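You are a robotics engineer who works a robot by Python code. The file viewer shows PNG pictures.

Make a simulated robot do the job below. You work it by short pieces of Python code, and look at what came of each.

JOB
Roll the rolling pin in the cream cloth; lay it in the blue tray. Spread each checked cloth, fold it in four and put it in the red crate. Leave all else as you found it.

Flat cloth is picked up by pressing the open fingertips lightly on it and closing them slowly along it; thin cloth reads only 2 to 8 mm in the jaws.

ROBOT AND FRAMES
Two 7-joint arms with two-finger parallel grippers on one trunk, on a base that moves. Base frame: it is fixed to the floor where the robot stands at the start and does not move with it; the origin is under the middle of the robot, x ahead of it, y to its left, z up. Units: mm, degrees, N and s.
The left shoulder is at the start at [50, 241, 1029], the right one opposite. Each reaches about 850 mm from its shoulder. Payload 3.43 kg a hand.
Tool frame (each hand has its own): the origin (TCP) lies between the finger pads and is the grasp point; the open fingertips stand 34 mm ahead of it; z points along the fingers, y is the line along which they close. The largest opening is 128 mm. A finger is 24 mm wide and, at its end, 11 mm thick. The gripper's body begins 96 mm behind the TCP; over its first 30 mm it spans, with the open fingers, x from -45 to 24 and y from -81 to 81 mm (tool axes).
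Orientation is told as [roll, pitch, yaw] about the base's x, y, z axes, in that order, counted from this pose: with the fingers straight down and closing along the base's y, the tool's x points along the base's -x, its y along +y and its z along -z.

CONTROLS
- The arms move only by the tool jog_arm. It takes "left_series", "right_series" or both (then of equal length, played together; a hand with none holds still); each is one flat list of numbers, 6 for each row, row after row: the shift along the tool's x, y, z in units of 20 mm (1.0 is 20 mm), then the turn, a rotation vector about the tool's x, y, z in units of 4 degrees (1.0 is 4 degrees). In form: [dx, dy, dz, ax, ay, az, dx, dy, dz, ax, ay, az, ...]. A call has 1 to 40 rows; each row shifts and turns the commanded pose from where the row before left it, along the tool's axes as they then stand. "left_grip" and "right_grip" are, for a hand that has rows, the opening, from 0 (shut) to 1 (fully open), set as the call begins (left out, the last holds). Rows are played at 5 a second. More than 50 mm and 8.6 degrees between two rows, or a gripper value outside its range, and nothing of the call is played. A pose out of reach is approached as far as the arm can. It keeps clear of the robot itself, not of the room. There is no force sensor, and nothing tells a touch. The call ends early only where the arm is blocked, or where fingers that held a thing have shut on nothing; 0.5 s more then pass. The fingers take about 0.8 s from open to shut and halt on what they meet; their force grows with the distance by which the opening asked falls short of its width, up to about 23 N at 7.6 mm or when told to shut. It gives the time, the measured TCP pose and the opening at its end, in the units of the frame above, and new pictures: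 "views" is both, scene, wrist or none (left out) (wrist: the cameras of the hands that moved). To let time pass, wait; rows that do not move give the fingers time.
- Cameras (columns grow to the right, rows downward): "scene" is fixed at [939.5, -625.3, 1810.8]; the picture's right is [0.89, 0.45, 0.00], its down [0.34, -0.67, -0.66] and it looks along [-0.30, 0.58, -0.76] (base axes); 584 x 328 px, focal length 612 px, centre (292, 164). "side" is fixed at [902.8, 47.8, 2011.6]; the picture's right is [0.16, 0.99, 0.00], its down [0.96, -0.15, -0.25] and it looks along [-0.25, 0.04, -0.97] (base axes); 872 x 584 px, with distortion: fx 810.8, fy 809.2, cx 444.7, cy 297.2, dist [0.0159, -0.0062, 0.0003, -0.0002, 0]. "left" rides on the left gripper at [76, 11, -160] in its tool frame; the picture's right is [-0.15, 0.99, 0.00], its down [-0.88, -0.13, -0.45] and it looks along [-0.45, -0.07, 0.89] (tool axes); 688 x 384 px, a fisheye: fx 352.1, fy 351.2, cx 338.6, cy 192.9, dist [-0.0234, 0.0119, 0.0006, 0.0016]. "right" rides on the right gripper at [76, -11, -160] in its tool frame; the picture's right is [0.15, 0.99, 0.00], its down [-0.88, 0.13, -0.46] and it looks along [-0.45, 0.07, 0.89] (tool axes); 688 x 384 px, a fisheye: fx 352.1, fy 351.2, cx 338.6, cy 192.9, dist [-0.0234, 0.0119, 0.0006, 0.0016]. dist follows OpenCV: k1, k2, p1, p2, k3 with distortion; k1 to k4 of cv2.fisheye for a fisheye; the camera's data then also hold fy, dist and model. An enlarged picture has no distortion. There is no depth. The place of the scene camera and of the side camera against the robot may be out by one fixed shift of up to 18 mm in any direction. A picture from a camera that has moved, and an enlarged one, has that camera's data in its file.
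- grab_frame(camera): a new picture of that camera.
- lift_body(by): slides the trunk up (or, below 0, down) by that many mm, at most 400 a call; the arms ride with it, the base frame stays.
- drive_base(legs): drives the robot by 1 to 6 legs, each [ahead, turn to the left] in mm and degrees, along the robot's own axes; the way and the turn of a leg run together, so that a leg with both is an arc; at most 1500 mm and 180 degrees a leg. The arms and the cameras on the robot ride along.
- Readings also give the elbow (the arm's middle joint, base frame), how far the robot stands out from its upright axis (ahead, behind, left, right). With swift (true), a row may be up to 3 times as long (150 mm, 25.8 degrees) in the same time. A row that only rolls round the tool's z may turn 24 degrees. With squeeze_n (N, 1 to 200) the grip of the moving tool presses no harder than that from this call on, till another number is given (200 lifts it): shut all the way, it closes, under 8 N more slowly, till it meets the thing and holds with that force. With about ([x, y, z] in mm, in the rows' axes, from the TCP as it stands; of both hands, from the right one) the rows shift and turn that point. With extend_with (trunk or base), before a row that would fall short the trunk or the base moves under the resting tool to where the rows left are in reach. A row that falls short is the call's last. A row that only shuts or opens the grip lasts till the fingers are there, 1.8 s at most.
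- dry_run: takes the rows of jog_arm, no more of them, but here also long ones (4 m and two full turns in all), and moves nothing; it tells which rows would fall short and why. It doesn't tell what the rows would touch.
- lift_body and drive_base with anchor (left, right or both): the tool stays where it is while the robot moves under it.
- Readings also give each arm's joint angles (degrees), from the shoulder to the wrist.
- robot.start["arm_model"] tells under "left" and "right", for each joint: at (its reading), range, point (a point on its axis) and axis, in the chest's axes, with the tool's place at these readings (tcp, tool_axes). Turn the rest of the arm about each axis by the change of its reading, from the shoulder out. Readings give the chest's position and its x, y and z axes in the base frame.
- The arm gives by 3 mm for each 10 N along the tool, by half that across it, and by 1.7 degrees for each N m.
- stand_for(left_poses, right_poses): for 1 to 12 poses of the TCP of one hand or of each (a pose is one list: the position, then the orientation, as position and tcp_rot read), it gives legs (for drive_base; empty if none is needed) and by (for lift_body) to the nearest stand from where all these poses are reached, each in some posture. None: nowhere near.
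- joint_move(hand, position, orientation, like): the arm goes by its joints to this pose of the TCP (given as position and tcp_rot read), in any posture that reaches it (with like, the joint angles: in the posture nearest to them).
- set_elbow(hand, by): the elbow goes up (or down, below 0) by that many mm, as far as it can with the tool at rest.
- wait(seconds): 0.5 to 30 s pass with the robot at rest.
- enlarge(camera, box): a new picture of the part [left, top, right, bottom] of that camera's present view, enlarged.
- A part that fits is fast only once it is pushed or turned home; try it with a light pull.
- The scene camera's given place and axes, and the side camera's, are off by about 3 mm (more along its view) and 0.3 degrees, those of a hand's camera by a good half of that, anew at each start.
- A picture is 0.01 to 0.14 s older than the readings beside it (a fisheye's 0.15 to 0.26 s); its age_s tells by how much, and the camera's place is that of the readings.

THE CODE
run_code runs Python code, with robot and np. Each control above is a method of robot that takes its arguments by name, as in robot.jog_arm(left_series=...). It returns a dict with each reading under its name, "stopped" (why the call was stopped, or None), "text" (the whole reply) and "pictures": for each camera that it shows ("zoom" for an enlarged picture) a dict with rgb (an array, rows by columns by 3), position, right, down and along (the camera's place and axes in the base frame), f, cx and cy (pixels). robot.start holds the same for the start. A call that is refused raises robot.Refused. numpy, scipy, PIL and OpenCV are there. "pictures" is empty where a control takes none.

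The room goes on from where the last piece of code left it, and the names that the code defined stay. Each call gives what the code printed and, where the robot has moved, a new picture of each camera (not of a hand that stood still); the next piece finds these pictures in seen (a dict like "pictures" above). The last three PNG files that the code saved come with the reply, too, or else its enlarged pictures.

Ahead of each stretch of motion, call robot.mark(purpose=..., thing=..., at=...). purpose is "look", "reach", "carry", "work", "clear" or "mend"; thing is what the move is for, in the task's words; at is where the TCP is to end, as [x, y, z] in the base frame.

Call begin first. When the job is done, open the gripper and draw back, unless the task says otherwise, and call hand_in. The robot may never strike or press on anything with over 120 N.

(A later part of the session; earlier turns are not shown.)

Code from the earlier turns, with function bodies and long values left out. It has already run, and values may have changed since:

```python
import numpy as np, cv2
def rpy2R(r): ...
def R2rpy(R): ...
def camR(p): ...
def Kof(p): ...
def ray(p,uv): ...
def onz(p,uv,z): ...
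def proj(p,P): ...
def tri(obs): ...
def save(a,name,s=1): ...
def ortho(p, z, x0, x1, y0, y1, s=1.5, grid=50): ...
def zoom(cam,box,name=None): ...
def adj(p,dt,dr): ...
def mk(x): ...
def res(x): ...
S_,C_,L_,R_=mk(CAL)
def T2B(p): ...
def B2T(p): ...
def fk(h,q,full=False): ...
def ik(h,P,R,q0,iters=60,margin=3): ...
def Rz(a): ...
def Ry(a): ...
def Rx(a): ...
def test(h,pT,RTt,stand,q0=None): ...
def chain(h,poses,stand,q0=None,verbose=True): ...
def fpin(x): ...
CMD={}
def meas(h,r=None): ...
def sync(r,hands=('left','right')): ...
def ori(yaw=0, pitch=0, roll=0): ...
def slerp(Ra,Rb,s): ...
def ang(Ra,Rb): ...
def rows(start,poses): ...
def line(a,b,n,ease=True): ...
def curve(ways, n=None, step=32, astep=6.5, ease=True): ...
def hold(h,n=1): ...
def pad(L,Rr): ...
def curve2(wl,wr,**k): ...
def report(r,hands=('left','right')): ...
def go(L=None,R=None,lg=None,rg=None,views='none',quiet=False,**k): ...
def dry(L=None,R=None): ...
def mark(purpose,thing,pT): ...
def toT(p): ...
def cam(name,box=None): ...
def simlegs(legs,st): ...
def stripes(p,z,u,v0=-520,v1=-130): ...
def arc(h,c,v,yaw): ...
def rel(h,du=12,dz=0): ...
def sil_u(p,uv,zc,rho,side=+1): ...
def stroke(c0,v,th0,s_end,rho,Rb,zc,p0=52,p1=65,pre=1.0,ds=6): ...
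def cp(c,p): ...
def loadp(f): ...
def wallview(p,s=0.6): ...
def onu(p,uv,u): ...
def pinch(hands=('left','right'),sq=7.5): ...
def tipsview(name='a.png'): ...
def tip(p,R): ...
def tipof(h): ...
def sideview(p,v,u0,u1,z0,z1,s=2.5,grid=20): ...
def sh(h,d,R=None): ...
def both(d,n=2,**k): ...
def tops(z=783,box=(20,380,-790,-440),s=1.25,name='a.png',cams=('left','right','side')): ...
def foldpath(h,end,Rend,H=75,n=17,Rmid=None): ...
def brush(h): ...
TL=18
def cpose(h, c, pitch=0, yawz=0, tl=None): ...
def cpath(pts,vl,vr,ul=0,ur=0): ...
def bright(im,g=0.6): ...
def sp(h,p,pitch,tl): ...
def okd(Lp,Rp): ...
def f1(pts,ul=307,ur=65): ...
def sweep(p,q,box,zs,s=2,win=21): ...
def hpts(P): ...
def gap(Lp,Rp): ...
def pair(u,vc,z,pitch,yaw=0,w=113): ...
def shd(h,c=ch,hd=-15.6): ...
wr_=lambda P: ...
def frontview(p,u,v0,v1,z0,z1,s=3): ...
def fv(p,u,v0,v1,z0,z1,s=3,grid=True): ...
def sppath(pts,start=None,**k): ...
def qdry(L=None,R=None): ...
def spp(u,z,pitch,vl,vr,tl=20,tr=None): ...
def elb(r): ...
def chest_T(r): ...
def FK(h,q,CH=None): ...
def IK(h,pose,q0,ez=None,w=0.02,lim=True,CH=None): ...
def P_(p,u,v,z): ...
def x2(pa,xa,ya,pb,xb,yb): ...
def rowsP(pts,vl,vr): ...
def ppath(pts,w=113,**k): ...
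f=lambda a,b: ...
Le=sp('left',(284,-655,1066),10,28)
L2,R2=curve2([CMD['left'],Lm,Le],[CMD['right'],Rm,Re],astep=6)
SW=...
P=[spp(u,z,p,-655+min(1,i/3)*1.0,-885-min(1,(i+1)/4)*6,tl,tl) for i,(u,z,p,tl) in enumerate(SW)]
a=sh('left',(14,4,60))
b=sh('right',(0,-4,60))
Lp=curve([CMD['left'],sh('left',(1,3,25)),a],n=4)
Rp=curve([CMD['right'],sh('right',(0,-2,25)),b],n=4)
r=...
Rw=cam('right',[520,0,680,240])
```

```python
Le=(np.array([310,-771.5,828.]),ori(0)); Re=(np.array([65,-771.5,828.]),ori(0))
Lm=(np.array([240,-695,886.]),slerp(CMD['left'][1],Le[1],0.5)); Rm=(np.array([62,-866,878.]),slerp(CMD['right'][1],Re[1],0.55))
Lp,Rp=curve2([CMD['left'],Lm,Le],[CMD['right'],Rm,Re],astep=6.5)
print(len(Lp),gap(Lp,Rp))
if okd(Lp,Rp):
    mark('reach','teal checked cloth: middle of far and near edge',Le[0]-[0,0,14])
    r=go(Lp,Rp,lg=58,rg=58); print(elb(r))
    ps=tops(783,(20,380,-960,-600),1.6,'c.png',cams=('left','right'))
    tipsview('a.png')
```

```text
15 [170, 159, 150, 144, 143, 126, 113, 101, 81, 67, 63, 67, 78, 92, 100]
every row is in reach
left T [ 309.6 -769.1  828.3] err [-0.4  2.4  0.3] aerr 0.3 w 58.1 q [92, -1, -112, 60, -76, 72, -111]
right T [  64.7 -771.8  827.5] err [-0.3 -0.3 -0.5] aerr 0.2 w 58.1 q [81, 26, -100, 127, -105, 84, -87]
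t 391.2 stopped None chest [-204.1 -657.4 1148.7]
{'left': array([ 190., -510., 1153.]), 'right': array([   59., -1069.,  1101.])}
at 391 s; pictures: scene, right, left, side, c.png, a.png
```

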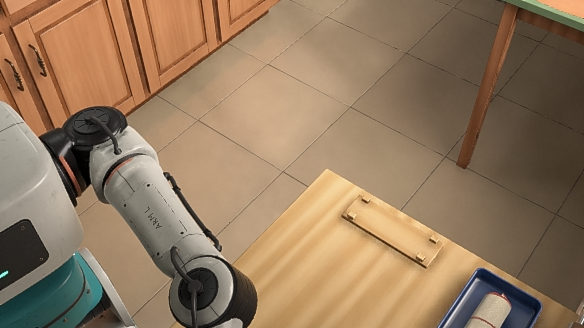

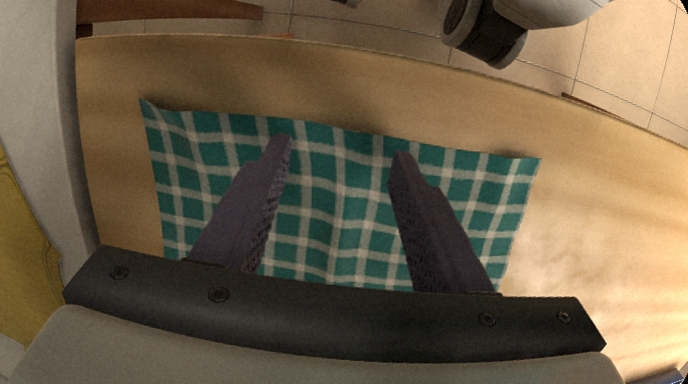

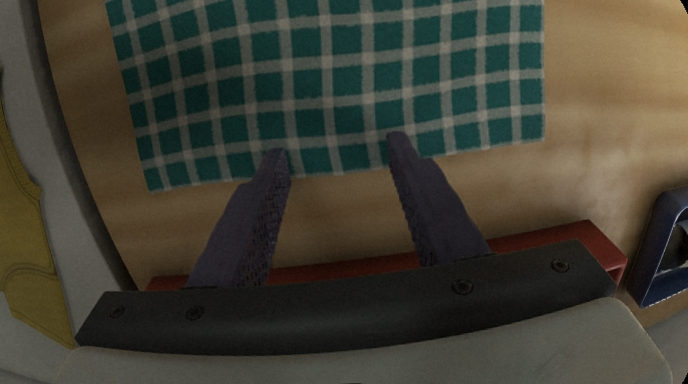

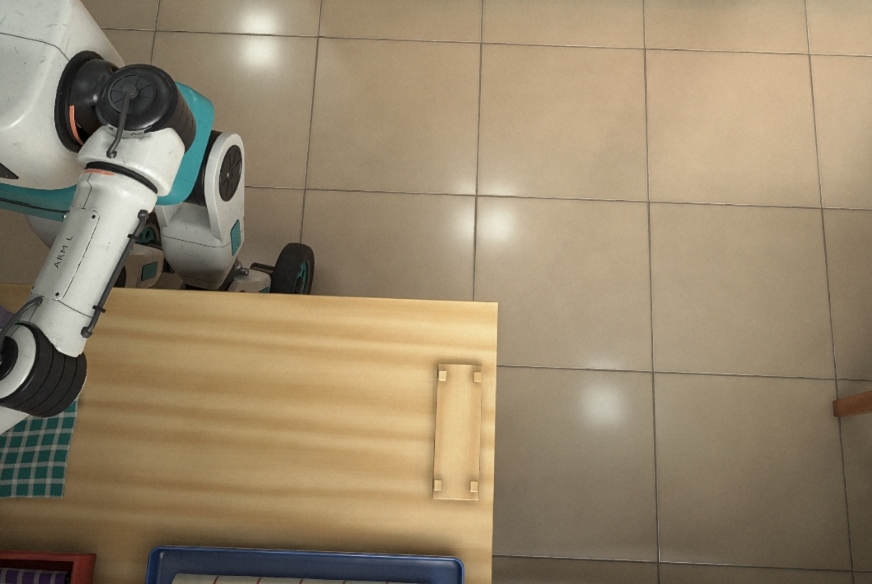

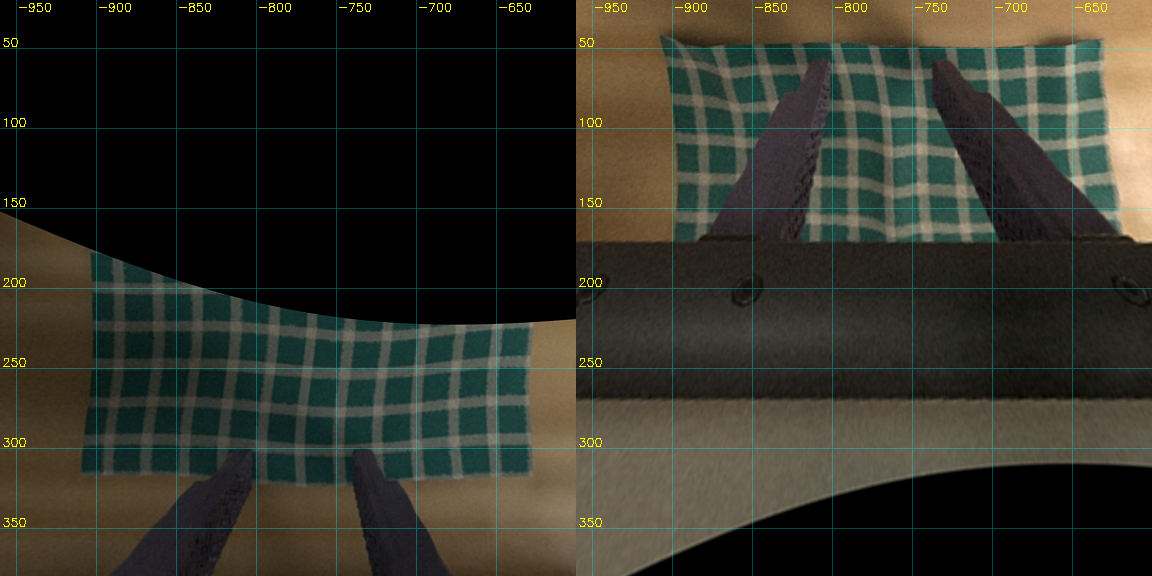

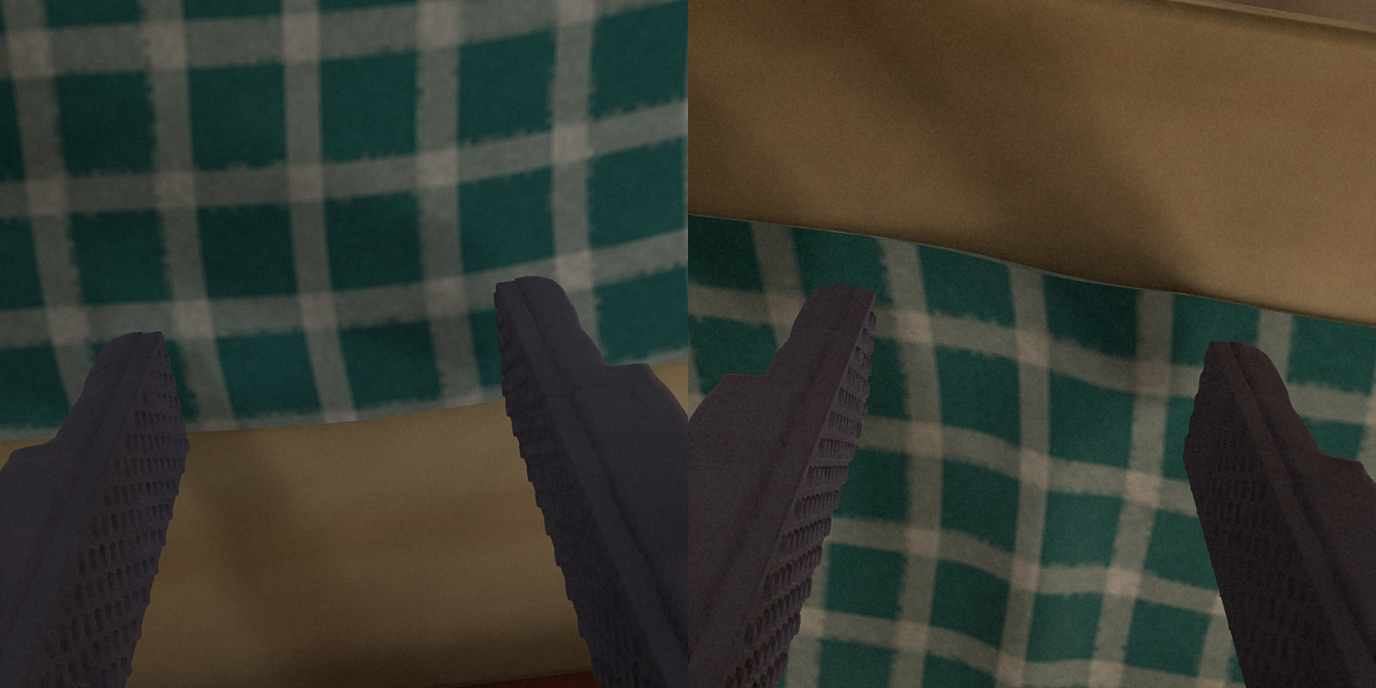

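```python
Le=(np.array([307,-771.3,814.3]),ori(0)); Re=(np.array([65,-771.2,814.4]),ori(0))
r=go(line(CMD['left'],Le,3),line(CMD['right'],Re,3))
zs=[r['left_position'][2],r['right_position'][2]]
if all(815.0<z<816.6 for z in zs):
    r=go(hold('left'),hold('right'),lg=0,rg=0,squeeze_n=7.5)
    tipsview('a.png')
```

```text
left T [ 306.9 -768.8  815.7] err [-0.1  2.5  1.4] aerr 0.3 w 58.1 q [91, -1, -113, 60, -77, 71, -110]
right T [  64.6 -771.9  815.7] err [-0.4 -0.7  1.3] aerr 0.1 w 58.1 q [80, 26, -102, 126, -107, 83, -88]
t 392.1 stopped None chest [-204.7 -657.3 1148.9]
left T [ 306.4 -768.8  815.7] err [-0.6  2.5  1.4] aerr 0.4 w 3.2 q [91, -1, -113, 60, -77, 71, -110]
right T [  64.6 -772.2  815.9] err [-0.4 -1.   1.5] aerr 0.1 w 2.7 q [80, 26, -102, 126, -107, 83, -88]
t 396.5 stopped None chest [-204.5 -657.4 1148.7]
at 397 s; pictures: scene, right, left, side, a.png
```

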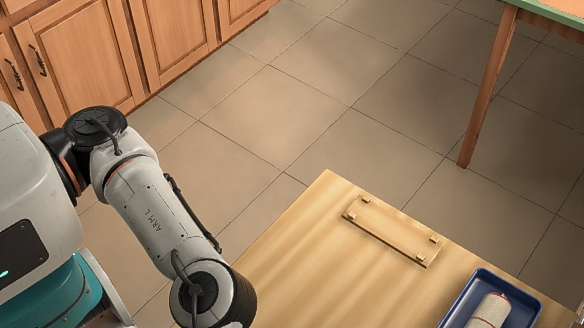

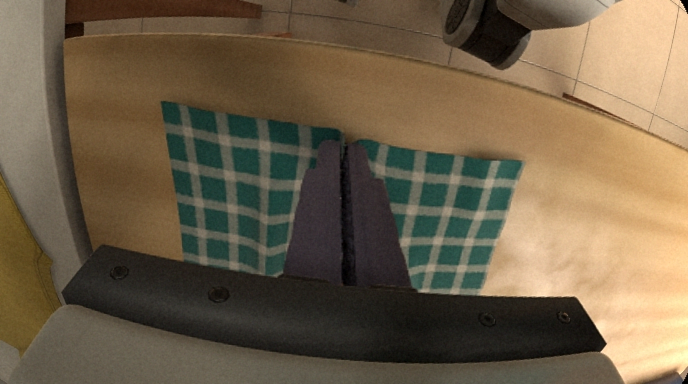

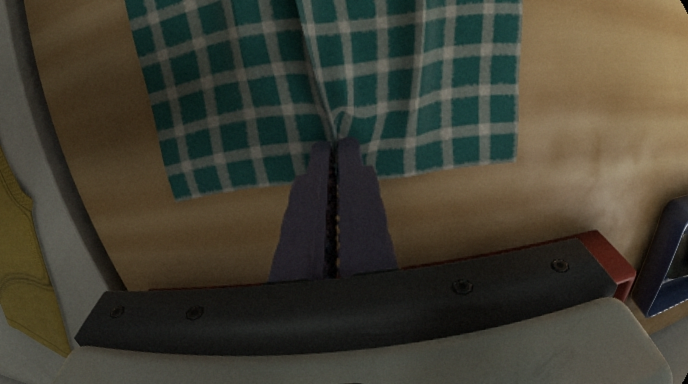

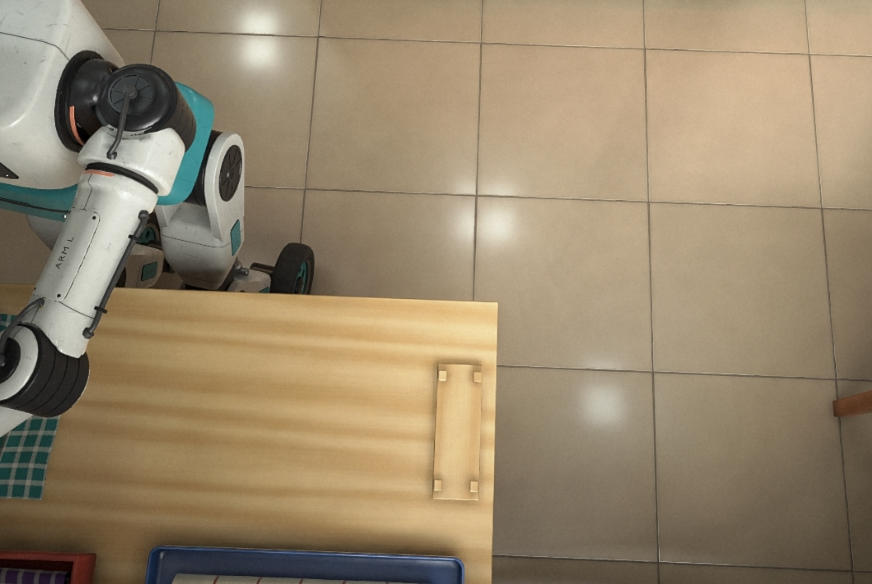

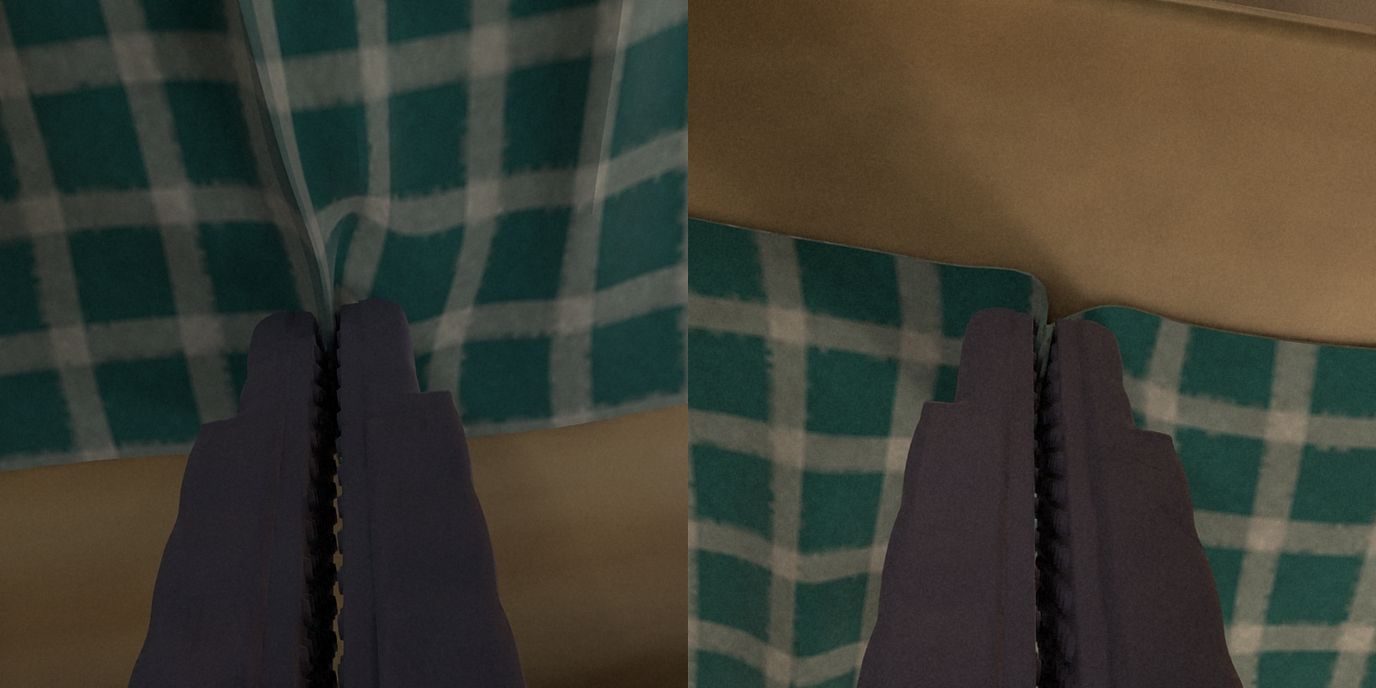

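```python
UL,UR=308,64.5
wl,wr=f1([(-770,800,0),(-765,845,0),(-738,903,3),(-668,918,8)],UL,UR)
Lp,Rp=curve2(wl,wr,step=20)
if okd(Lp,Rp):
    mark('work','teal checked cloth: first fold',Lp[-1][0])
    r=go(Lp,Rp)
    save(np.hstack([bright(cam('left',[240,20,440,220])['rgb']),bright(cam('right',[240,70,440,270])['rgb'])]),'a.png')
    save(bright(cam('side',[0,280,160,520])['rgb']),'b.png')
```

```text
every row is in reach
left T [ 308.3 -670.5  952.2] err [0.3 2.2 0.5] aerr 0.4 w 3.5 q [108, 13, -111, 77, -71, 86, -111]
right T [  63.9 -673.2  951.4] err [-0.6 -0.5 -0.3] aerr 0.1 w 3.0 q [91, 12, -84, 122, -87, 87, -80]
t 399.2 stopped None chest [-204.3 -657.4 1149.1]
at 400 s; pictures: scene, right, left, side, a.png, b.png
```

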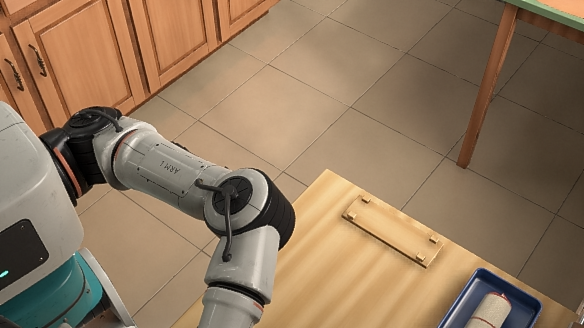

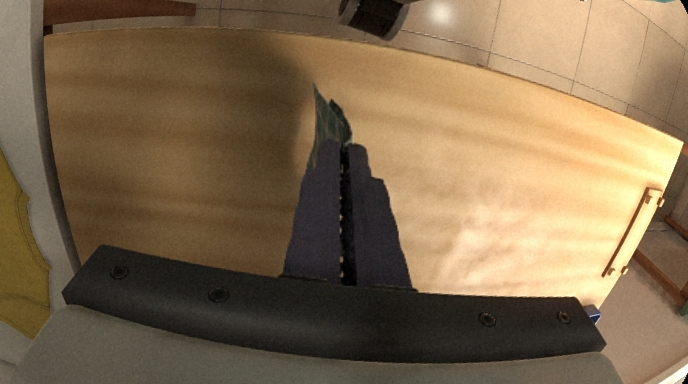

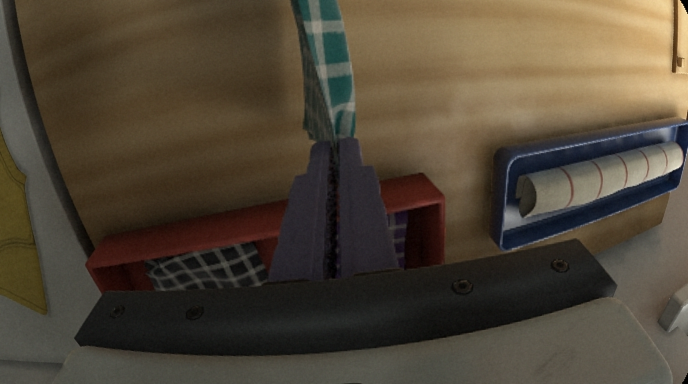

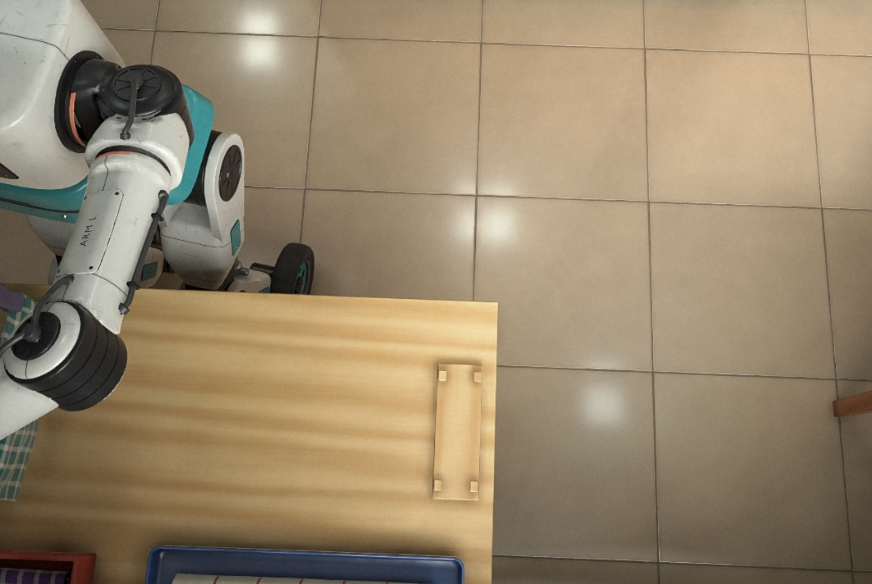

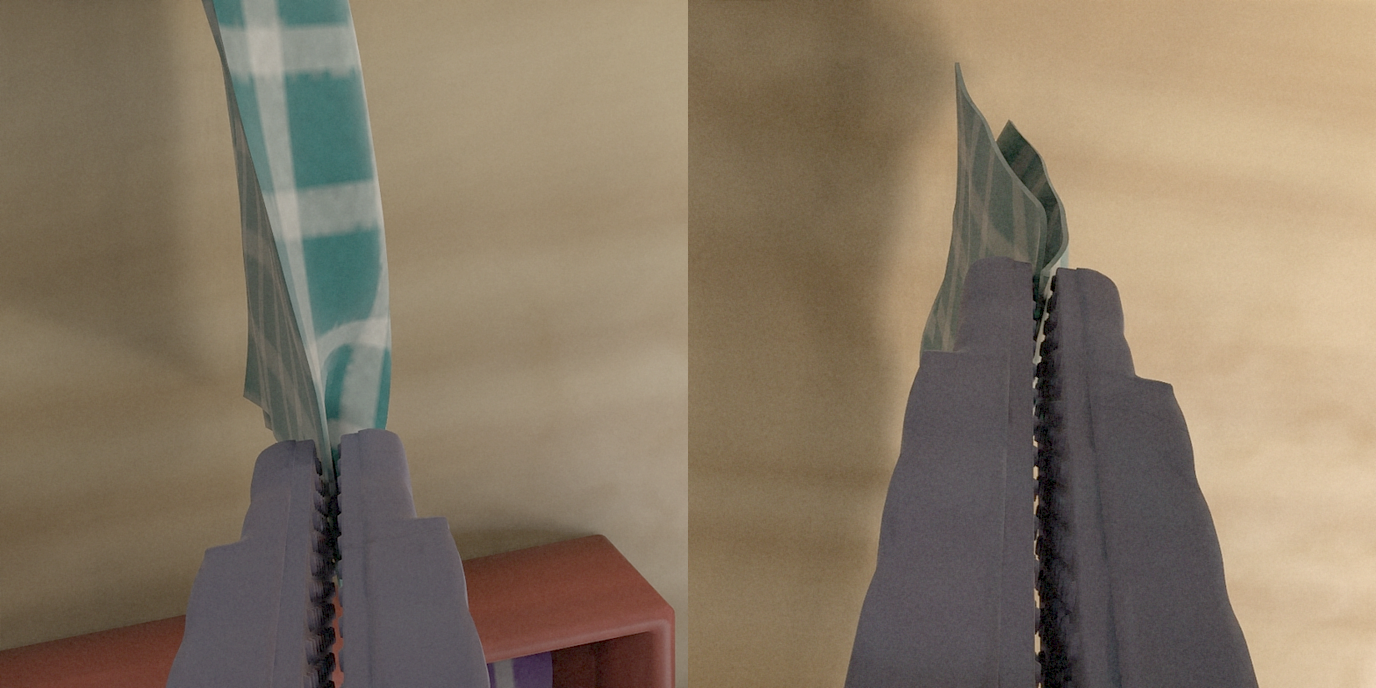

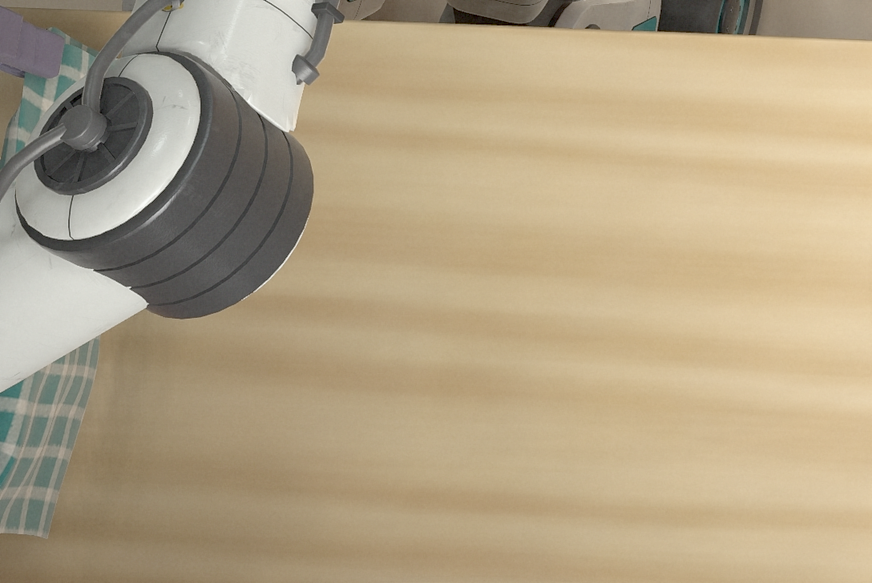

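```python
import inspect
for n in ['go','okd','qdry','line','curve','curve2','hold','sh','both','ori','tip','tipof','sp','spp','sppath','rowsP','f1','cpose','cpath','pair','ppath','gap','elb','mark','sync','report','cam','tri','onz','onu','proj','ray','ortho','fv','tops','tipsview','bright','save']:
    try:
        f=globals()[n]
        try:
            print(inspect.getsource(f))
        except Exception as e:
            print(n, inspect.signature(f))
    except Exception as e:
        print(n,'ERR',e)
print(UL,UR)
for h in ('left','right'):
    print(h,tipof(CMD[h]) if True else '')
```

```text
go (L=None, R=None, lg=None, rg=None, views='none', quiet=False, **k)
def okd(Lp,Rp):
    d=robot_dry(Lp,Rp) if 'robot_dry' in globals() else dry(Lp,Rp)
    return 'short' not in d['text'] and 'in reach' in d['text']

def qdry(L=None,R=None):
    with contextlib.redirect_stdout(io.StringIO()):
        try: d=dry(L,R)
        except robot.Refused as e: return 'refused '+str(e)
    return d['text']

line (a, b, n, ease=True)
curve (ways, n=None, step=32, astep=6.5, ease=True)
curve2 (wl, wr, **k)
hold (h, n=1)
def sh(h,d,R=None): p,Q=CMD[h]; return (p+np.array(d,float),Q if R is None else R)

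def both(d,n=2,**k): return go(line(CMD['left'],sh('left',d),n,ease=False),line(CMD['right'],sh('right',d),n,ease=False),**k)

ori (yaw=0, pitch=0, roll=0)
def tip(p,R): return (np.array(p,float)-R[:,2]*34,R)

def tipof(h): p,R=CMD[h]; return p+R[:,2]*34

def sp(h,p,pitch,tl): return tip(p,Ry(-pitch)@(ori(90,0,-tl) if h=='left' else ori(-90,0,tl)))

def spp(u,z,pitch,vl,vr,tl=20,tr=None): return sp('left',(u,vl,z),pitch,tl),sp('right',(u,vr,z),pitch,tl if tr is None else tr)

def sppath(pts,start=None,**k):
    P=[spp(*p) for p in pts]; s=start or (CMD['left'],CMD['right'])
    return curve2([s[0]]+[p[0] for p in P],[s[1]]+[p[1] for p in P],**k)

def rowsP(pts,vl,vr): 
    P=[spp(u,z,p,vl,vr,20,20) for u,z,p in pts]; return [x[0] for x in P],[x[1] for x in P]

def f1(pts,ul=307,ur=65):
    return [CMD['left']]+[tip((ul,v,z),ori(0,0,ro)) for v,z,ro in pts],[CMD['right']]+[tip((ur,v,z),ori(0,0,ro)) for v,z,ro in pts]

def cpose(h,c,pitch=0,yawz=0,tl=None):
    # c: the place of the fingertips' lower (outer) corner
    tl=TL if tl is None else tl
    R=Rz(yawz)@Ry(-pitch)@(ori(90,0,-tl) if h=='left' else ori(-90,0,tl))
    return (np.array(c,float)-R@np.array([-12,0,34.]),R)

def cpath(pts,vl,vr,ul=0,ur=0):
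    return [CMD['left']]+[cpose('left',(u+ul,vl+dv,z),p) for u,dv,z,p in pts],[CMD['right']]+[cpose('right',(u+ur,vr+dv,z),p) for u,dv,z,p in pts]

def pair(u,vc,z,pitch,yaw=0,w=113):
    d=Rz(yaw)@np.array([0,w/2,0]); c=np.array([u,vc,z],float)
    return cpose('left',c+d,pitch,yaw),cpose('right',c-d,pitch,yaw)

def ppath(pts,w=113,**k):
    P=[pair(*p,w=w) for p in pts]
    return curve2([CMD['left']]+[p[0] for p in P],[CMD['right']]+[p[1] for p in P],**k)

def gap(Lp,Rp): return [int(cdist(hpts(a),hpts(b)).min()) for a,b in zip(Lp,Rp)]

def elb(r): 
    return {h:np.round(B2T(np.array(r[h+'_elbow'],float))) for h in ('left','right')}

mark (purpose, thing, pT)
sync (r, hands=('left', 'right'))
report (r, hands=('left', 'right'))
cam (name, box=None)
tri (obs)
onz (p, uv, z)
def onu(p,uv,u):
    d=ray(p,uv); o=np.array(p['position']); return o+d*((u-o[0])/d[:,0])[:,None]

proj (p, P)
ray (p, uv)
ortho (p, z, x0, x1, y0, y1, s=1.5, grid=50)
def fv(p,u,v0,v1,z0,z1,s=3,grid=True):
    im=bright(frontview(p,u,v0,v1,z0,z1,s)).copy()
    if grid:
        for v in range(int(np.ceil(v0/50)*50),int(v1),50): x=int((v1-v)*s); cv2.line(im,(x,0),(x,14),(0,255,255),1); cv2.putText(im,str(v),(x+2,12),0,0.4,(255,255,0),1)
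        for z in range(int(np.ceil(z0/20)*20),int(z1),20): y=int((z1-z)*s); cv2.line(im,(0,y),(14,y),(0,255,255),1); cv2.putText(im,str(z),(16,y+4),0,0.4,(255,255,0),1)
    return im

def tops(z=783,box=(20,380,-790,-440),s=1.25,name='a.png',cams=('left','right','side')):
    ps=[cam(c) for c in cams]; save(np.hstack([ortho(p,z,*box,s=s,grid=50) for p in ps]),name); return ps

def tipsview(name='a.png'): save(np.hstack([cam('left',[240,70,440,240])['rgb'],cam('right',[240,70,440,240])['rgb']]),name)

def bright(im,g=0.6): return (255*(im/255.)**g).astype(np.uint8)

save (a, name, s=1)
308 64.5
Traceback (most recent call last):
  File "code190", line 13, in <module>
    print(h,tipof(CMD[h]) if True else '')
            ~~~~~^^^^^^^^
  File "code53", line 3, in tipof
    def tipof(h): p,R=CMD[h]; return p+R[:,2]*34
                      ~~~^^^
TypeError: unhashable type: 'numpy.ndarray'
at 400 s; pictures: none, as the robot has not moved
```

```python
for h in ('left','right'): print(h,np.round(tipof(h),1))
pL=cam('left');pR=cam('right');pS=cam('side');pC=cam('scene')
save(np.hstack([bright(pL['rgb']),bright(pR['rgb'])]),'a.png')
save(pS['rgb'],'b.png'); save(pC['rgb'],'c.png',2)
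```

```text
left [ 308. -668.  918.]
right [  64.5 -668.   918. ]
Traceback (most recent call last):
  File "code191", line 2, in <module>
    pL=cam('left');pR=cam('right');pS=cam('side');pC=cam('scene')
                                                     ~~~^^^^^^^^^
TypeError: 'tuple' object is not callable
at 401 s; pictures: none, as the robot has not moved
```

```python
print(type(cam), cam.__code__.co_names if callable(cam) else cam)
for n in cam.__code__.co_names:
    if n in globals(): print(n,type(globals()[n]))
import dis
dis.dis(cam)
```

```text
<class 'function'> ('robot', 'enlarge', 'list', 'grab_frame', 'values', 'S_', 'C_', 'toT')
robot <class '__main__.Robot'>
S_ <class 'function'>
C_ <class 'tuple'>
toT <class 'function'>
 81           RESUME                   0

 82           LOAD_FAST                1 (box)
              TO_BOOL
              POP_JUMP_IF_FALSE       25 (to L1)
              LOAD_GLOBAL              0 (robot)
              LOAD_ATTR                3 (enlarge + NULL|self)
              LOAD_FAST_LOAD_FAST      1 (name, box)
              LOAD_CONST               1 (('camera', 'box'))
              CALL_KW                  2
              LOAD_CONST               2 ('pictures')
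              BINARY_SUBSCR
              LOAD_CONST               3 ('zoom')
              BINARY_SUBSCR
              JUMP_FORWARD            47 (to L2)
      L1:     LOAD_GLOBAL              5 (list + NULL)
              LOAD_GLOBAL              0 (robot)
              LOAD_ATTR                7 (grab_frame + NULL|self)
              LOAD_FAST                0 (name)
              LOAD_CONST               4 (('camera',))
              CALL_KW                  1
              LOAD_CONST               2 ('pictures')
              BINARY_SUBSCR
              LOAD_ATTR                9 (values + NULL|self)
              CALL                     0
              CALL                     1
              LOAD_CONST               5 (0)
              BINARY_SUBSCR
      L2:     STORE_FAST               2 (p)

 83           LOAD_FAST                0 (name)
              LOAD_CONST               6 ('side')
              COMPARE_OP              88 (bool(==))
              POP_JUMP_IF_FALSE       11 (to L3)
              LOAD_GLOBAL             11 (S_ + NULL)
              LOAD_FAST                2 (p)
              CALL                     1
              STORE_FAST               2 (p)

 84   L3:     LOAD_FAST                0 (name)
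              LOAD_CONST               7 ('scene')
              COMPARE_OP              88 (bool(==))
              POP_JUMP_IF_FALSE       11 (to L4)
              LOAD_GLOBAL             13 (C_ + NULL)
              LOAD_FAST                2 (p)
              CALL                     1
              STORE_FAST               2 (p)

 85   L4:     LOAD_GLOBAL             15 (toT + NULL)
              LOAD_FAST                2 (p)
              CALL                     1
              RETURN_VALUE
at 401 s; pictures: none, as the robot has not moved
```

```python
dis.dis(S_)
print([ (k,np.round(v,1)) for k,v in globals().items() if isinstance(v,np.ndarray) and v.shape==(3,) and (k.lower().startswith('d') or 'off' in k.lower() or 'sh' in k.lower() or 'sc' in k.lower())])
```

```text
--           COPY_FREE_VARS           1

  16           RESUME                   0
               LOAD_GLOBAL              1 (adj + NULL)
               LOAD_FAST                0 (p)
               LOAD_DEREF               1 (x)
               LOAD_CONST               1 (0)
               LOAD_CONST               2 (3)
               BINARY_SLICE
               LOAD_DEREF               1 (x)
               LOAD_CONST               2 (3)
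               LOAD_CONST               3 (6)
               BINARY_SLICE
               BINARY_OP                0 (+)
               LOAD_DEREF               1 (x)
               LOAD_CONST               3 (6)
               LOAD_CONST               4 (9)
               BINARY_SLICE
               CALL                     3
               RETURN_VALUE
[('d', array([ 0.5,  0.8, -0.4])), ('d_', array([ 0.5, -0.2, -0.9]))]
at 401 s; pictures: none, as the robot has not moved
```

```python
xcal=S_.__closure__[0].cell_contents; print(np.round(xcal,4))
if len(xcal)>=15:
    C_=lambda p: adj(p,xcal[0:3]+xcal[9:12],xcal[12:15])
else:
    C_=lambda p: adj(p,xcal[0:3],np.zeros(3))
pcL=cam('left');pcR=cam('right');pcS=cam('side');pcC=cam('scene')
save(np.hstack([bright(pcL['rgb']),bright(pcR['rgb'])]),'a.png')
save(pcS['rgb'],'b.png'); save(pcC['rgb'],'c.png',2)
```

```text
[ -6.    6.1 -12.8  -0.    0.9   0.2   0.1   0.1   0.1  -0.2  -0.7  -0.8  -0.1   0.1  -0.  780.4   1.4   0.   -0.5   0.2  -0.1   0.1   0.4   0.4  -0.2   0.   -0.    0.1]
at 401 s; pictures: a.png, b.png, c.png
```

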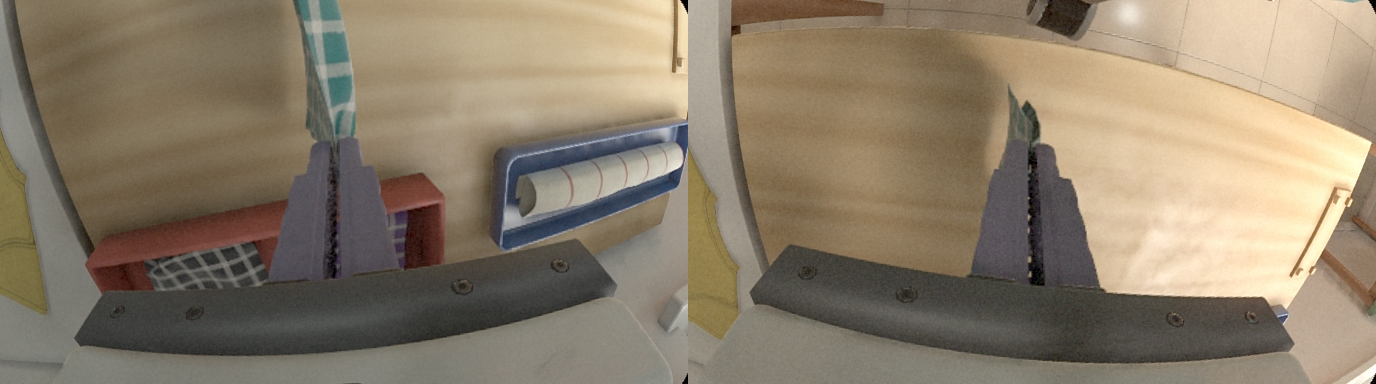

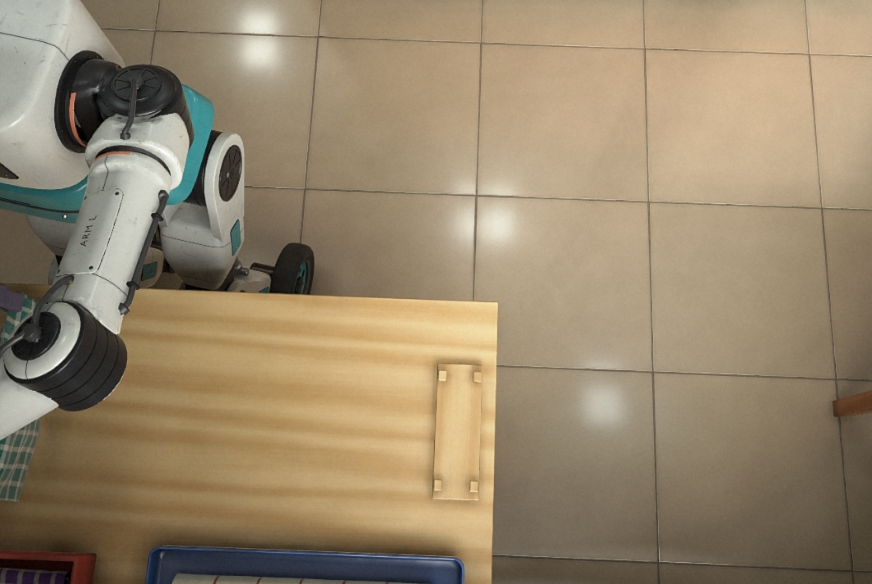

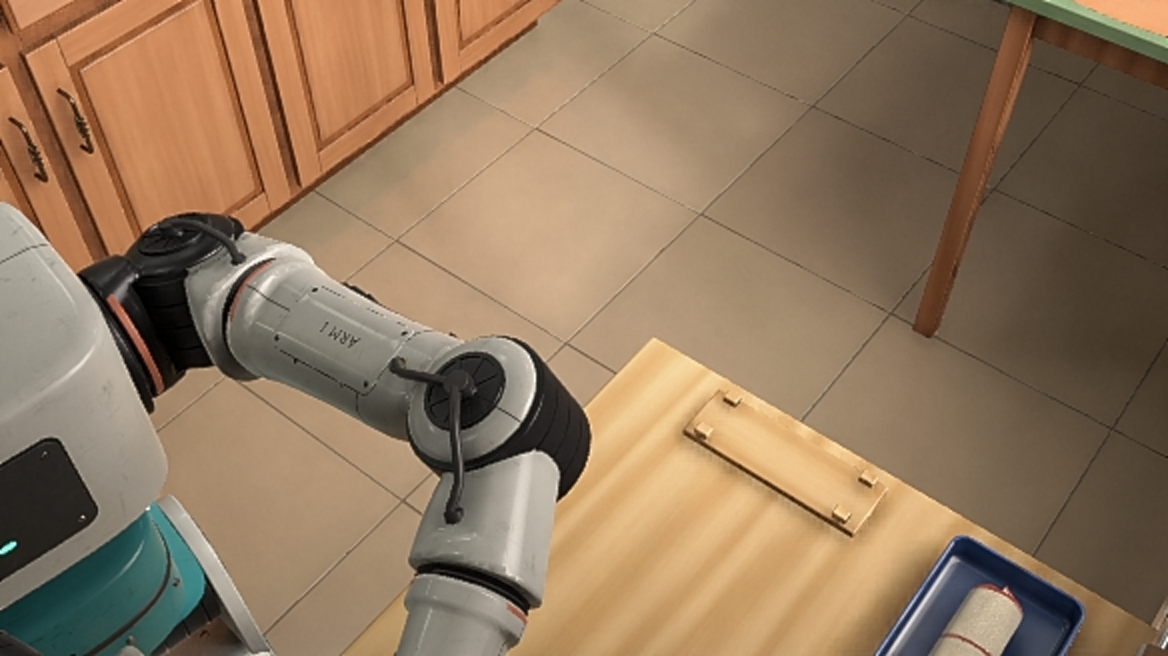

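```python
pts=[(-668,917,8),(-661,911,8),(-634,909,9),(-668,889,11),(-700,862,13),(-729,832,14),(-752,807,13),(-765,793,12),(-769,789,12)]
wl,wr=f1(pts,UL,UR)
ok=okd(wl[1:],wr[1:]); print(ok)
if ok:
    mark('work','teal checked cloth',wl[-1][0])
    r=go(wl[1:],wr[1:])
    ps=tops(z=785,box=(20,380,-830,-560),s=1.6)
```

```text
every row is in reach
True
left T [ 307.9 -773.2  822.4] err [-0.1  2.9  0.1] aerr 0.5 w 3.5 q [89, -14, -115, 42, -76, 84, -115]
right T [  63.8 -777.5  821.6] err [-0.7 -1.4 -0.7] aerr 0.2 w 3.0 q [77, 38, -98, 131, -107, 73, -96]
t 403.3 stopped None chest [-204.3 -657.4 1149.3]
at 403 s; pictures: scene, right, left, side, a.png
```

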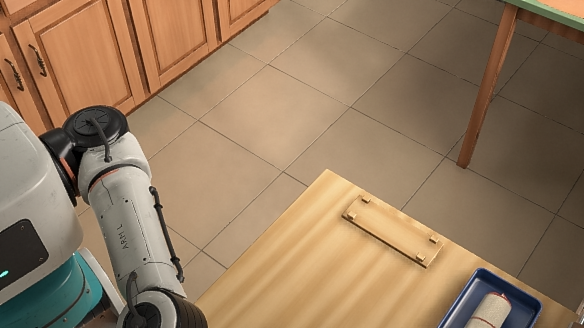

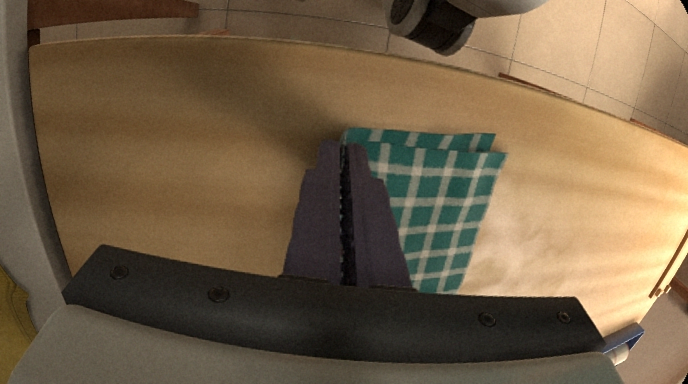

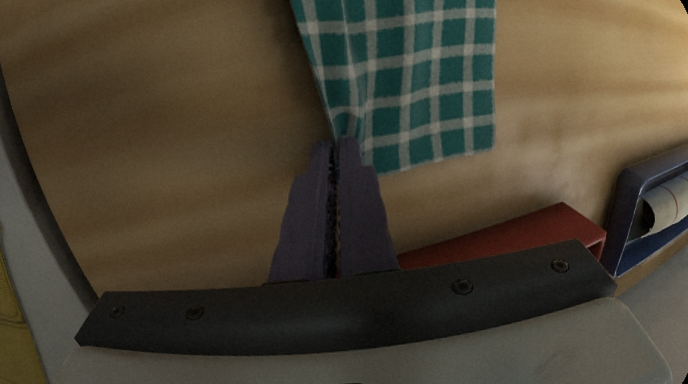

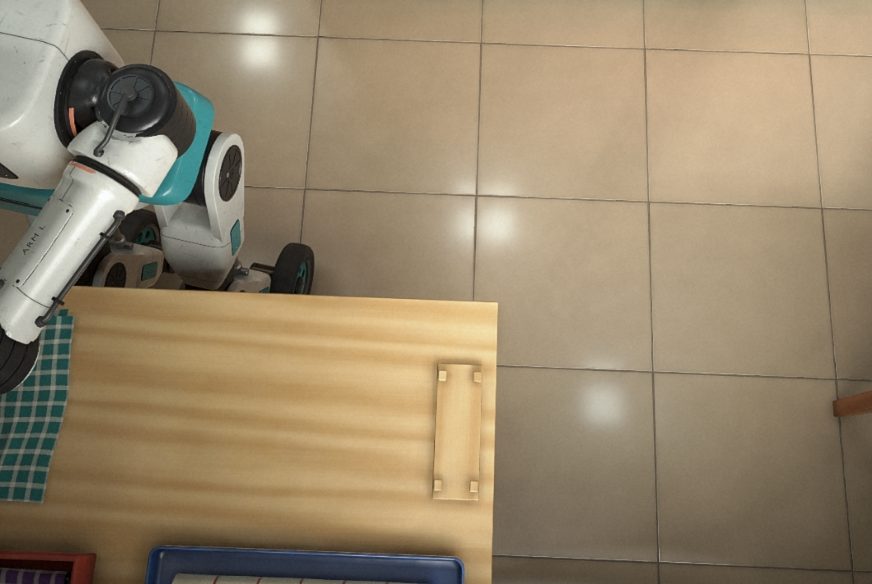

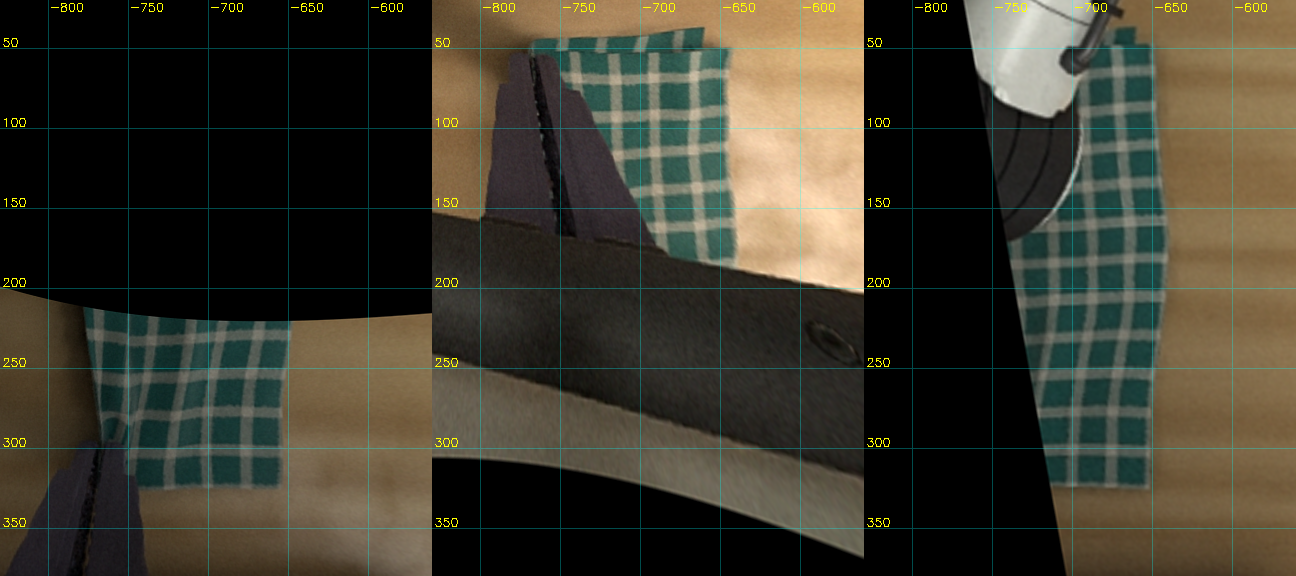

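```python
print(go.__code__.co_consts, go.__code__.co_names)
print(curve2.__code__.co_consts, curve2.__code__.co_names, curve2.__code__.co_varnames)
print(TL)
```

```text
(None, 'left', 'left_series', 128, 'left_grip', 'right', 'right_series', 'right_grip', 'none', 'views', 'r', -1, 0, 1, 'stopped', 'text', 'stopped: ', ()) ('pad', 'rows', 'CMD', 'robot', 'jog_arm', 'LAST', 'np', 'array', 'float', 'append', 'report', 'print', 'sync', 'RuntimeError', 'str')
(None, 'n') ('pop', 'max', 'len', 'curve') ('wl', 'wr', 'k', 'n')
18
at 403 s; pictures: none, as the robot has not moved
```

```python
wl,wr=f1([(-772,789,12),(-776,789.5,12),(-776,790,12)],UL,UR)
mark('clear','teal checked cloth',tip((UL,-772,845),ori(0,0,10))[0])
r=go(wl[1:],wr[1:],lg=24,rg=24,squeeze_n=200)
wl,wr=f1([(-776,800,12),(-775,820,11),(-773,838,10),(-772,845,10)],UL,UR)
r=go(wl[1:],wr[1:])
ps=tops(z=785,box=(20,380,-830,-590),s=1.8)
```

```text
left T [ 307.4 -780.4  823.7] err [-0.6  2.7  0.4] aerr 0.5 w 24.6 q [89, -15, -115, 40, -76, 84, -116]
right T [  64.4 -783.5  823.5] err [-0.1 -0.4  0.2] aerr 0.2 w 24.0 q [77, 39, -98, 131, -107, 72, -97]
t 404.2 stopped None chest [-204.2 -657.3 1149.3]
left T [ 308.4 -775.6  878.6] err [0.4 2.3 0.1] aerr 0.5 w 24.6 q [96, -11, -113, 48, -73, 86, -114]
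right T [  64.2 -778.3  878.4] err [-0.3 -0.4 -0.1] aerr 0.2 w 24.0 q [84, 36, -93, 133, -98, 79, -94]
t 405.5 stopped None chest [-204.2 -657.6 1150.1]
at 405 s; pictures: scene, right, left, side, a.png
```

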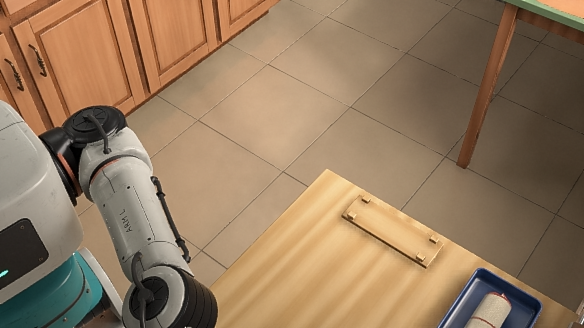

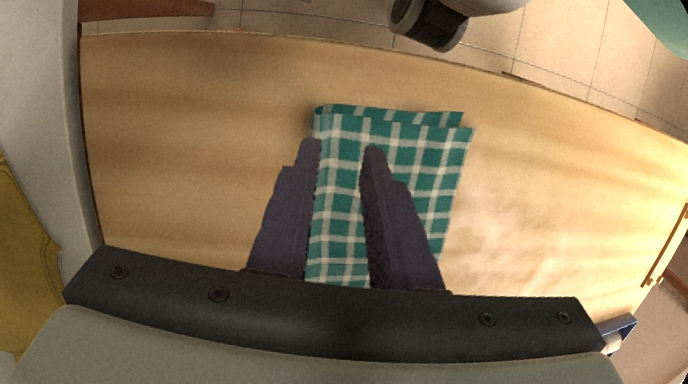

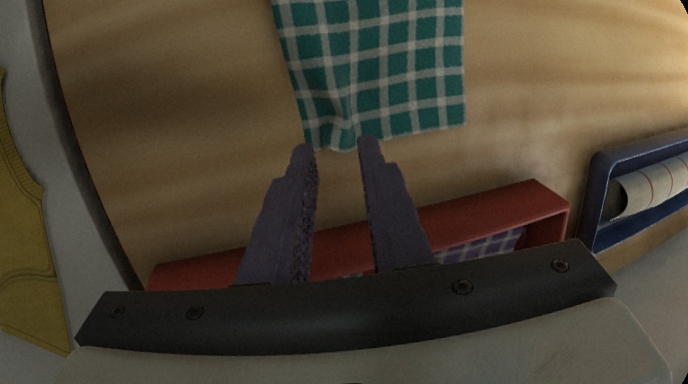

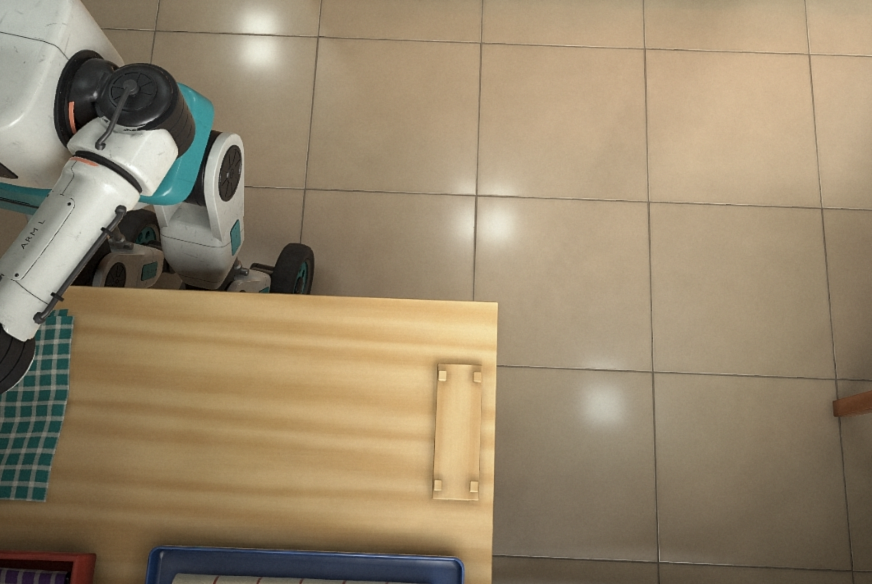

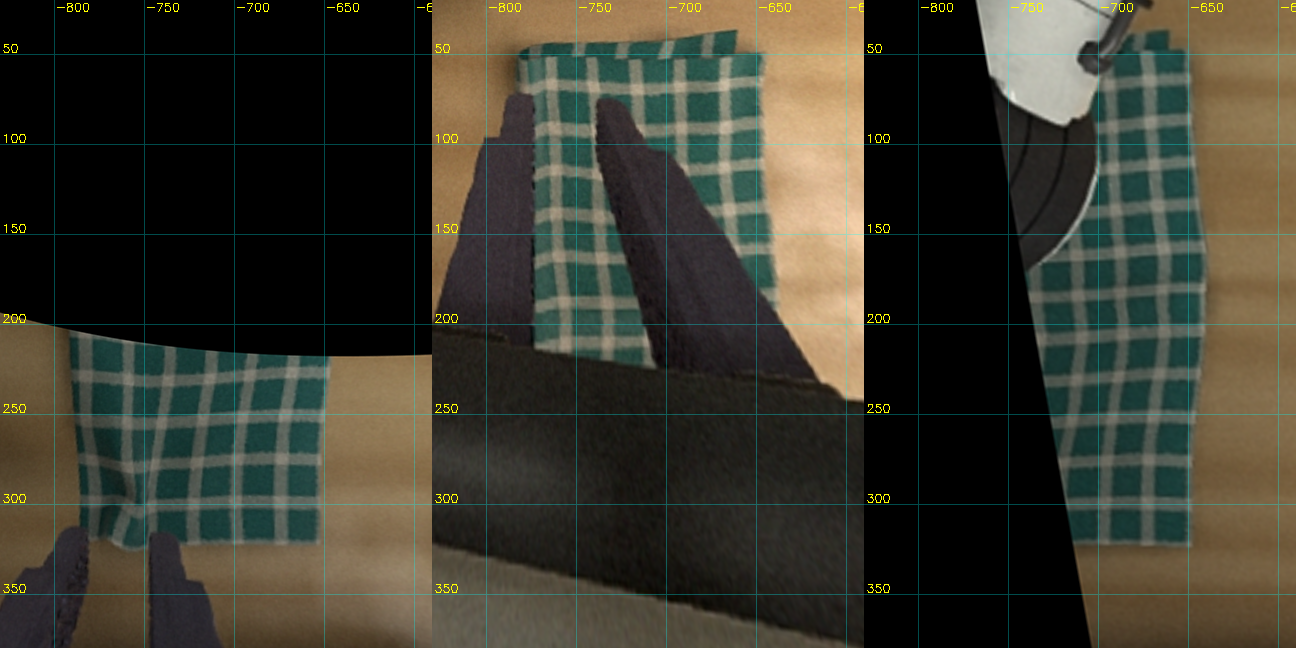

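```python
zs=cam('side',[0,300,140,510])
zl=cam('left',[240,0,500,170])
zr=cam('right',[280,90,500,300])
save(bright(zs['rgb'],0.8),'a.png'); save(bright(zl['rgb']),'b.png'); save(bright(zr['rgb'],0.8),'c.png')
print(zs['rgb'].shape,zl['rgb'].shape,zr['rgb'].shape)
```

```text
(583, 872, 3) (688, 688, 3) (688, 688, 3)
at 405 s; pictures: a.png, b.png, c.png
```

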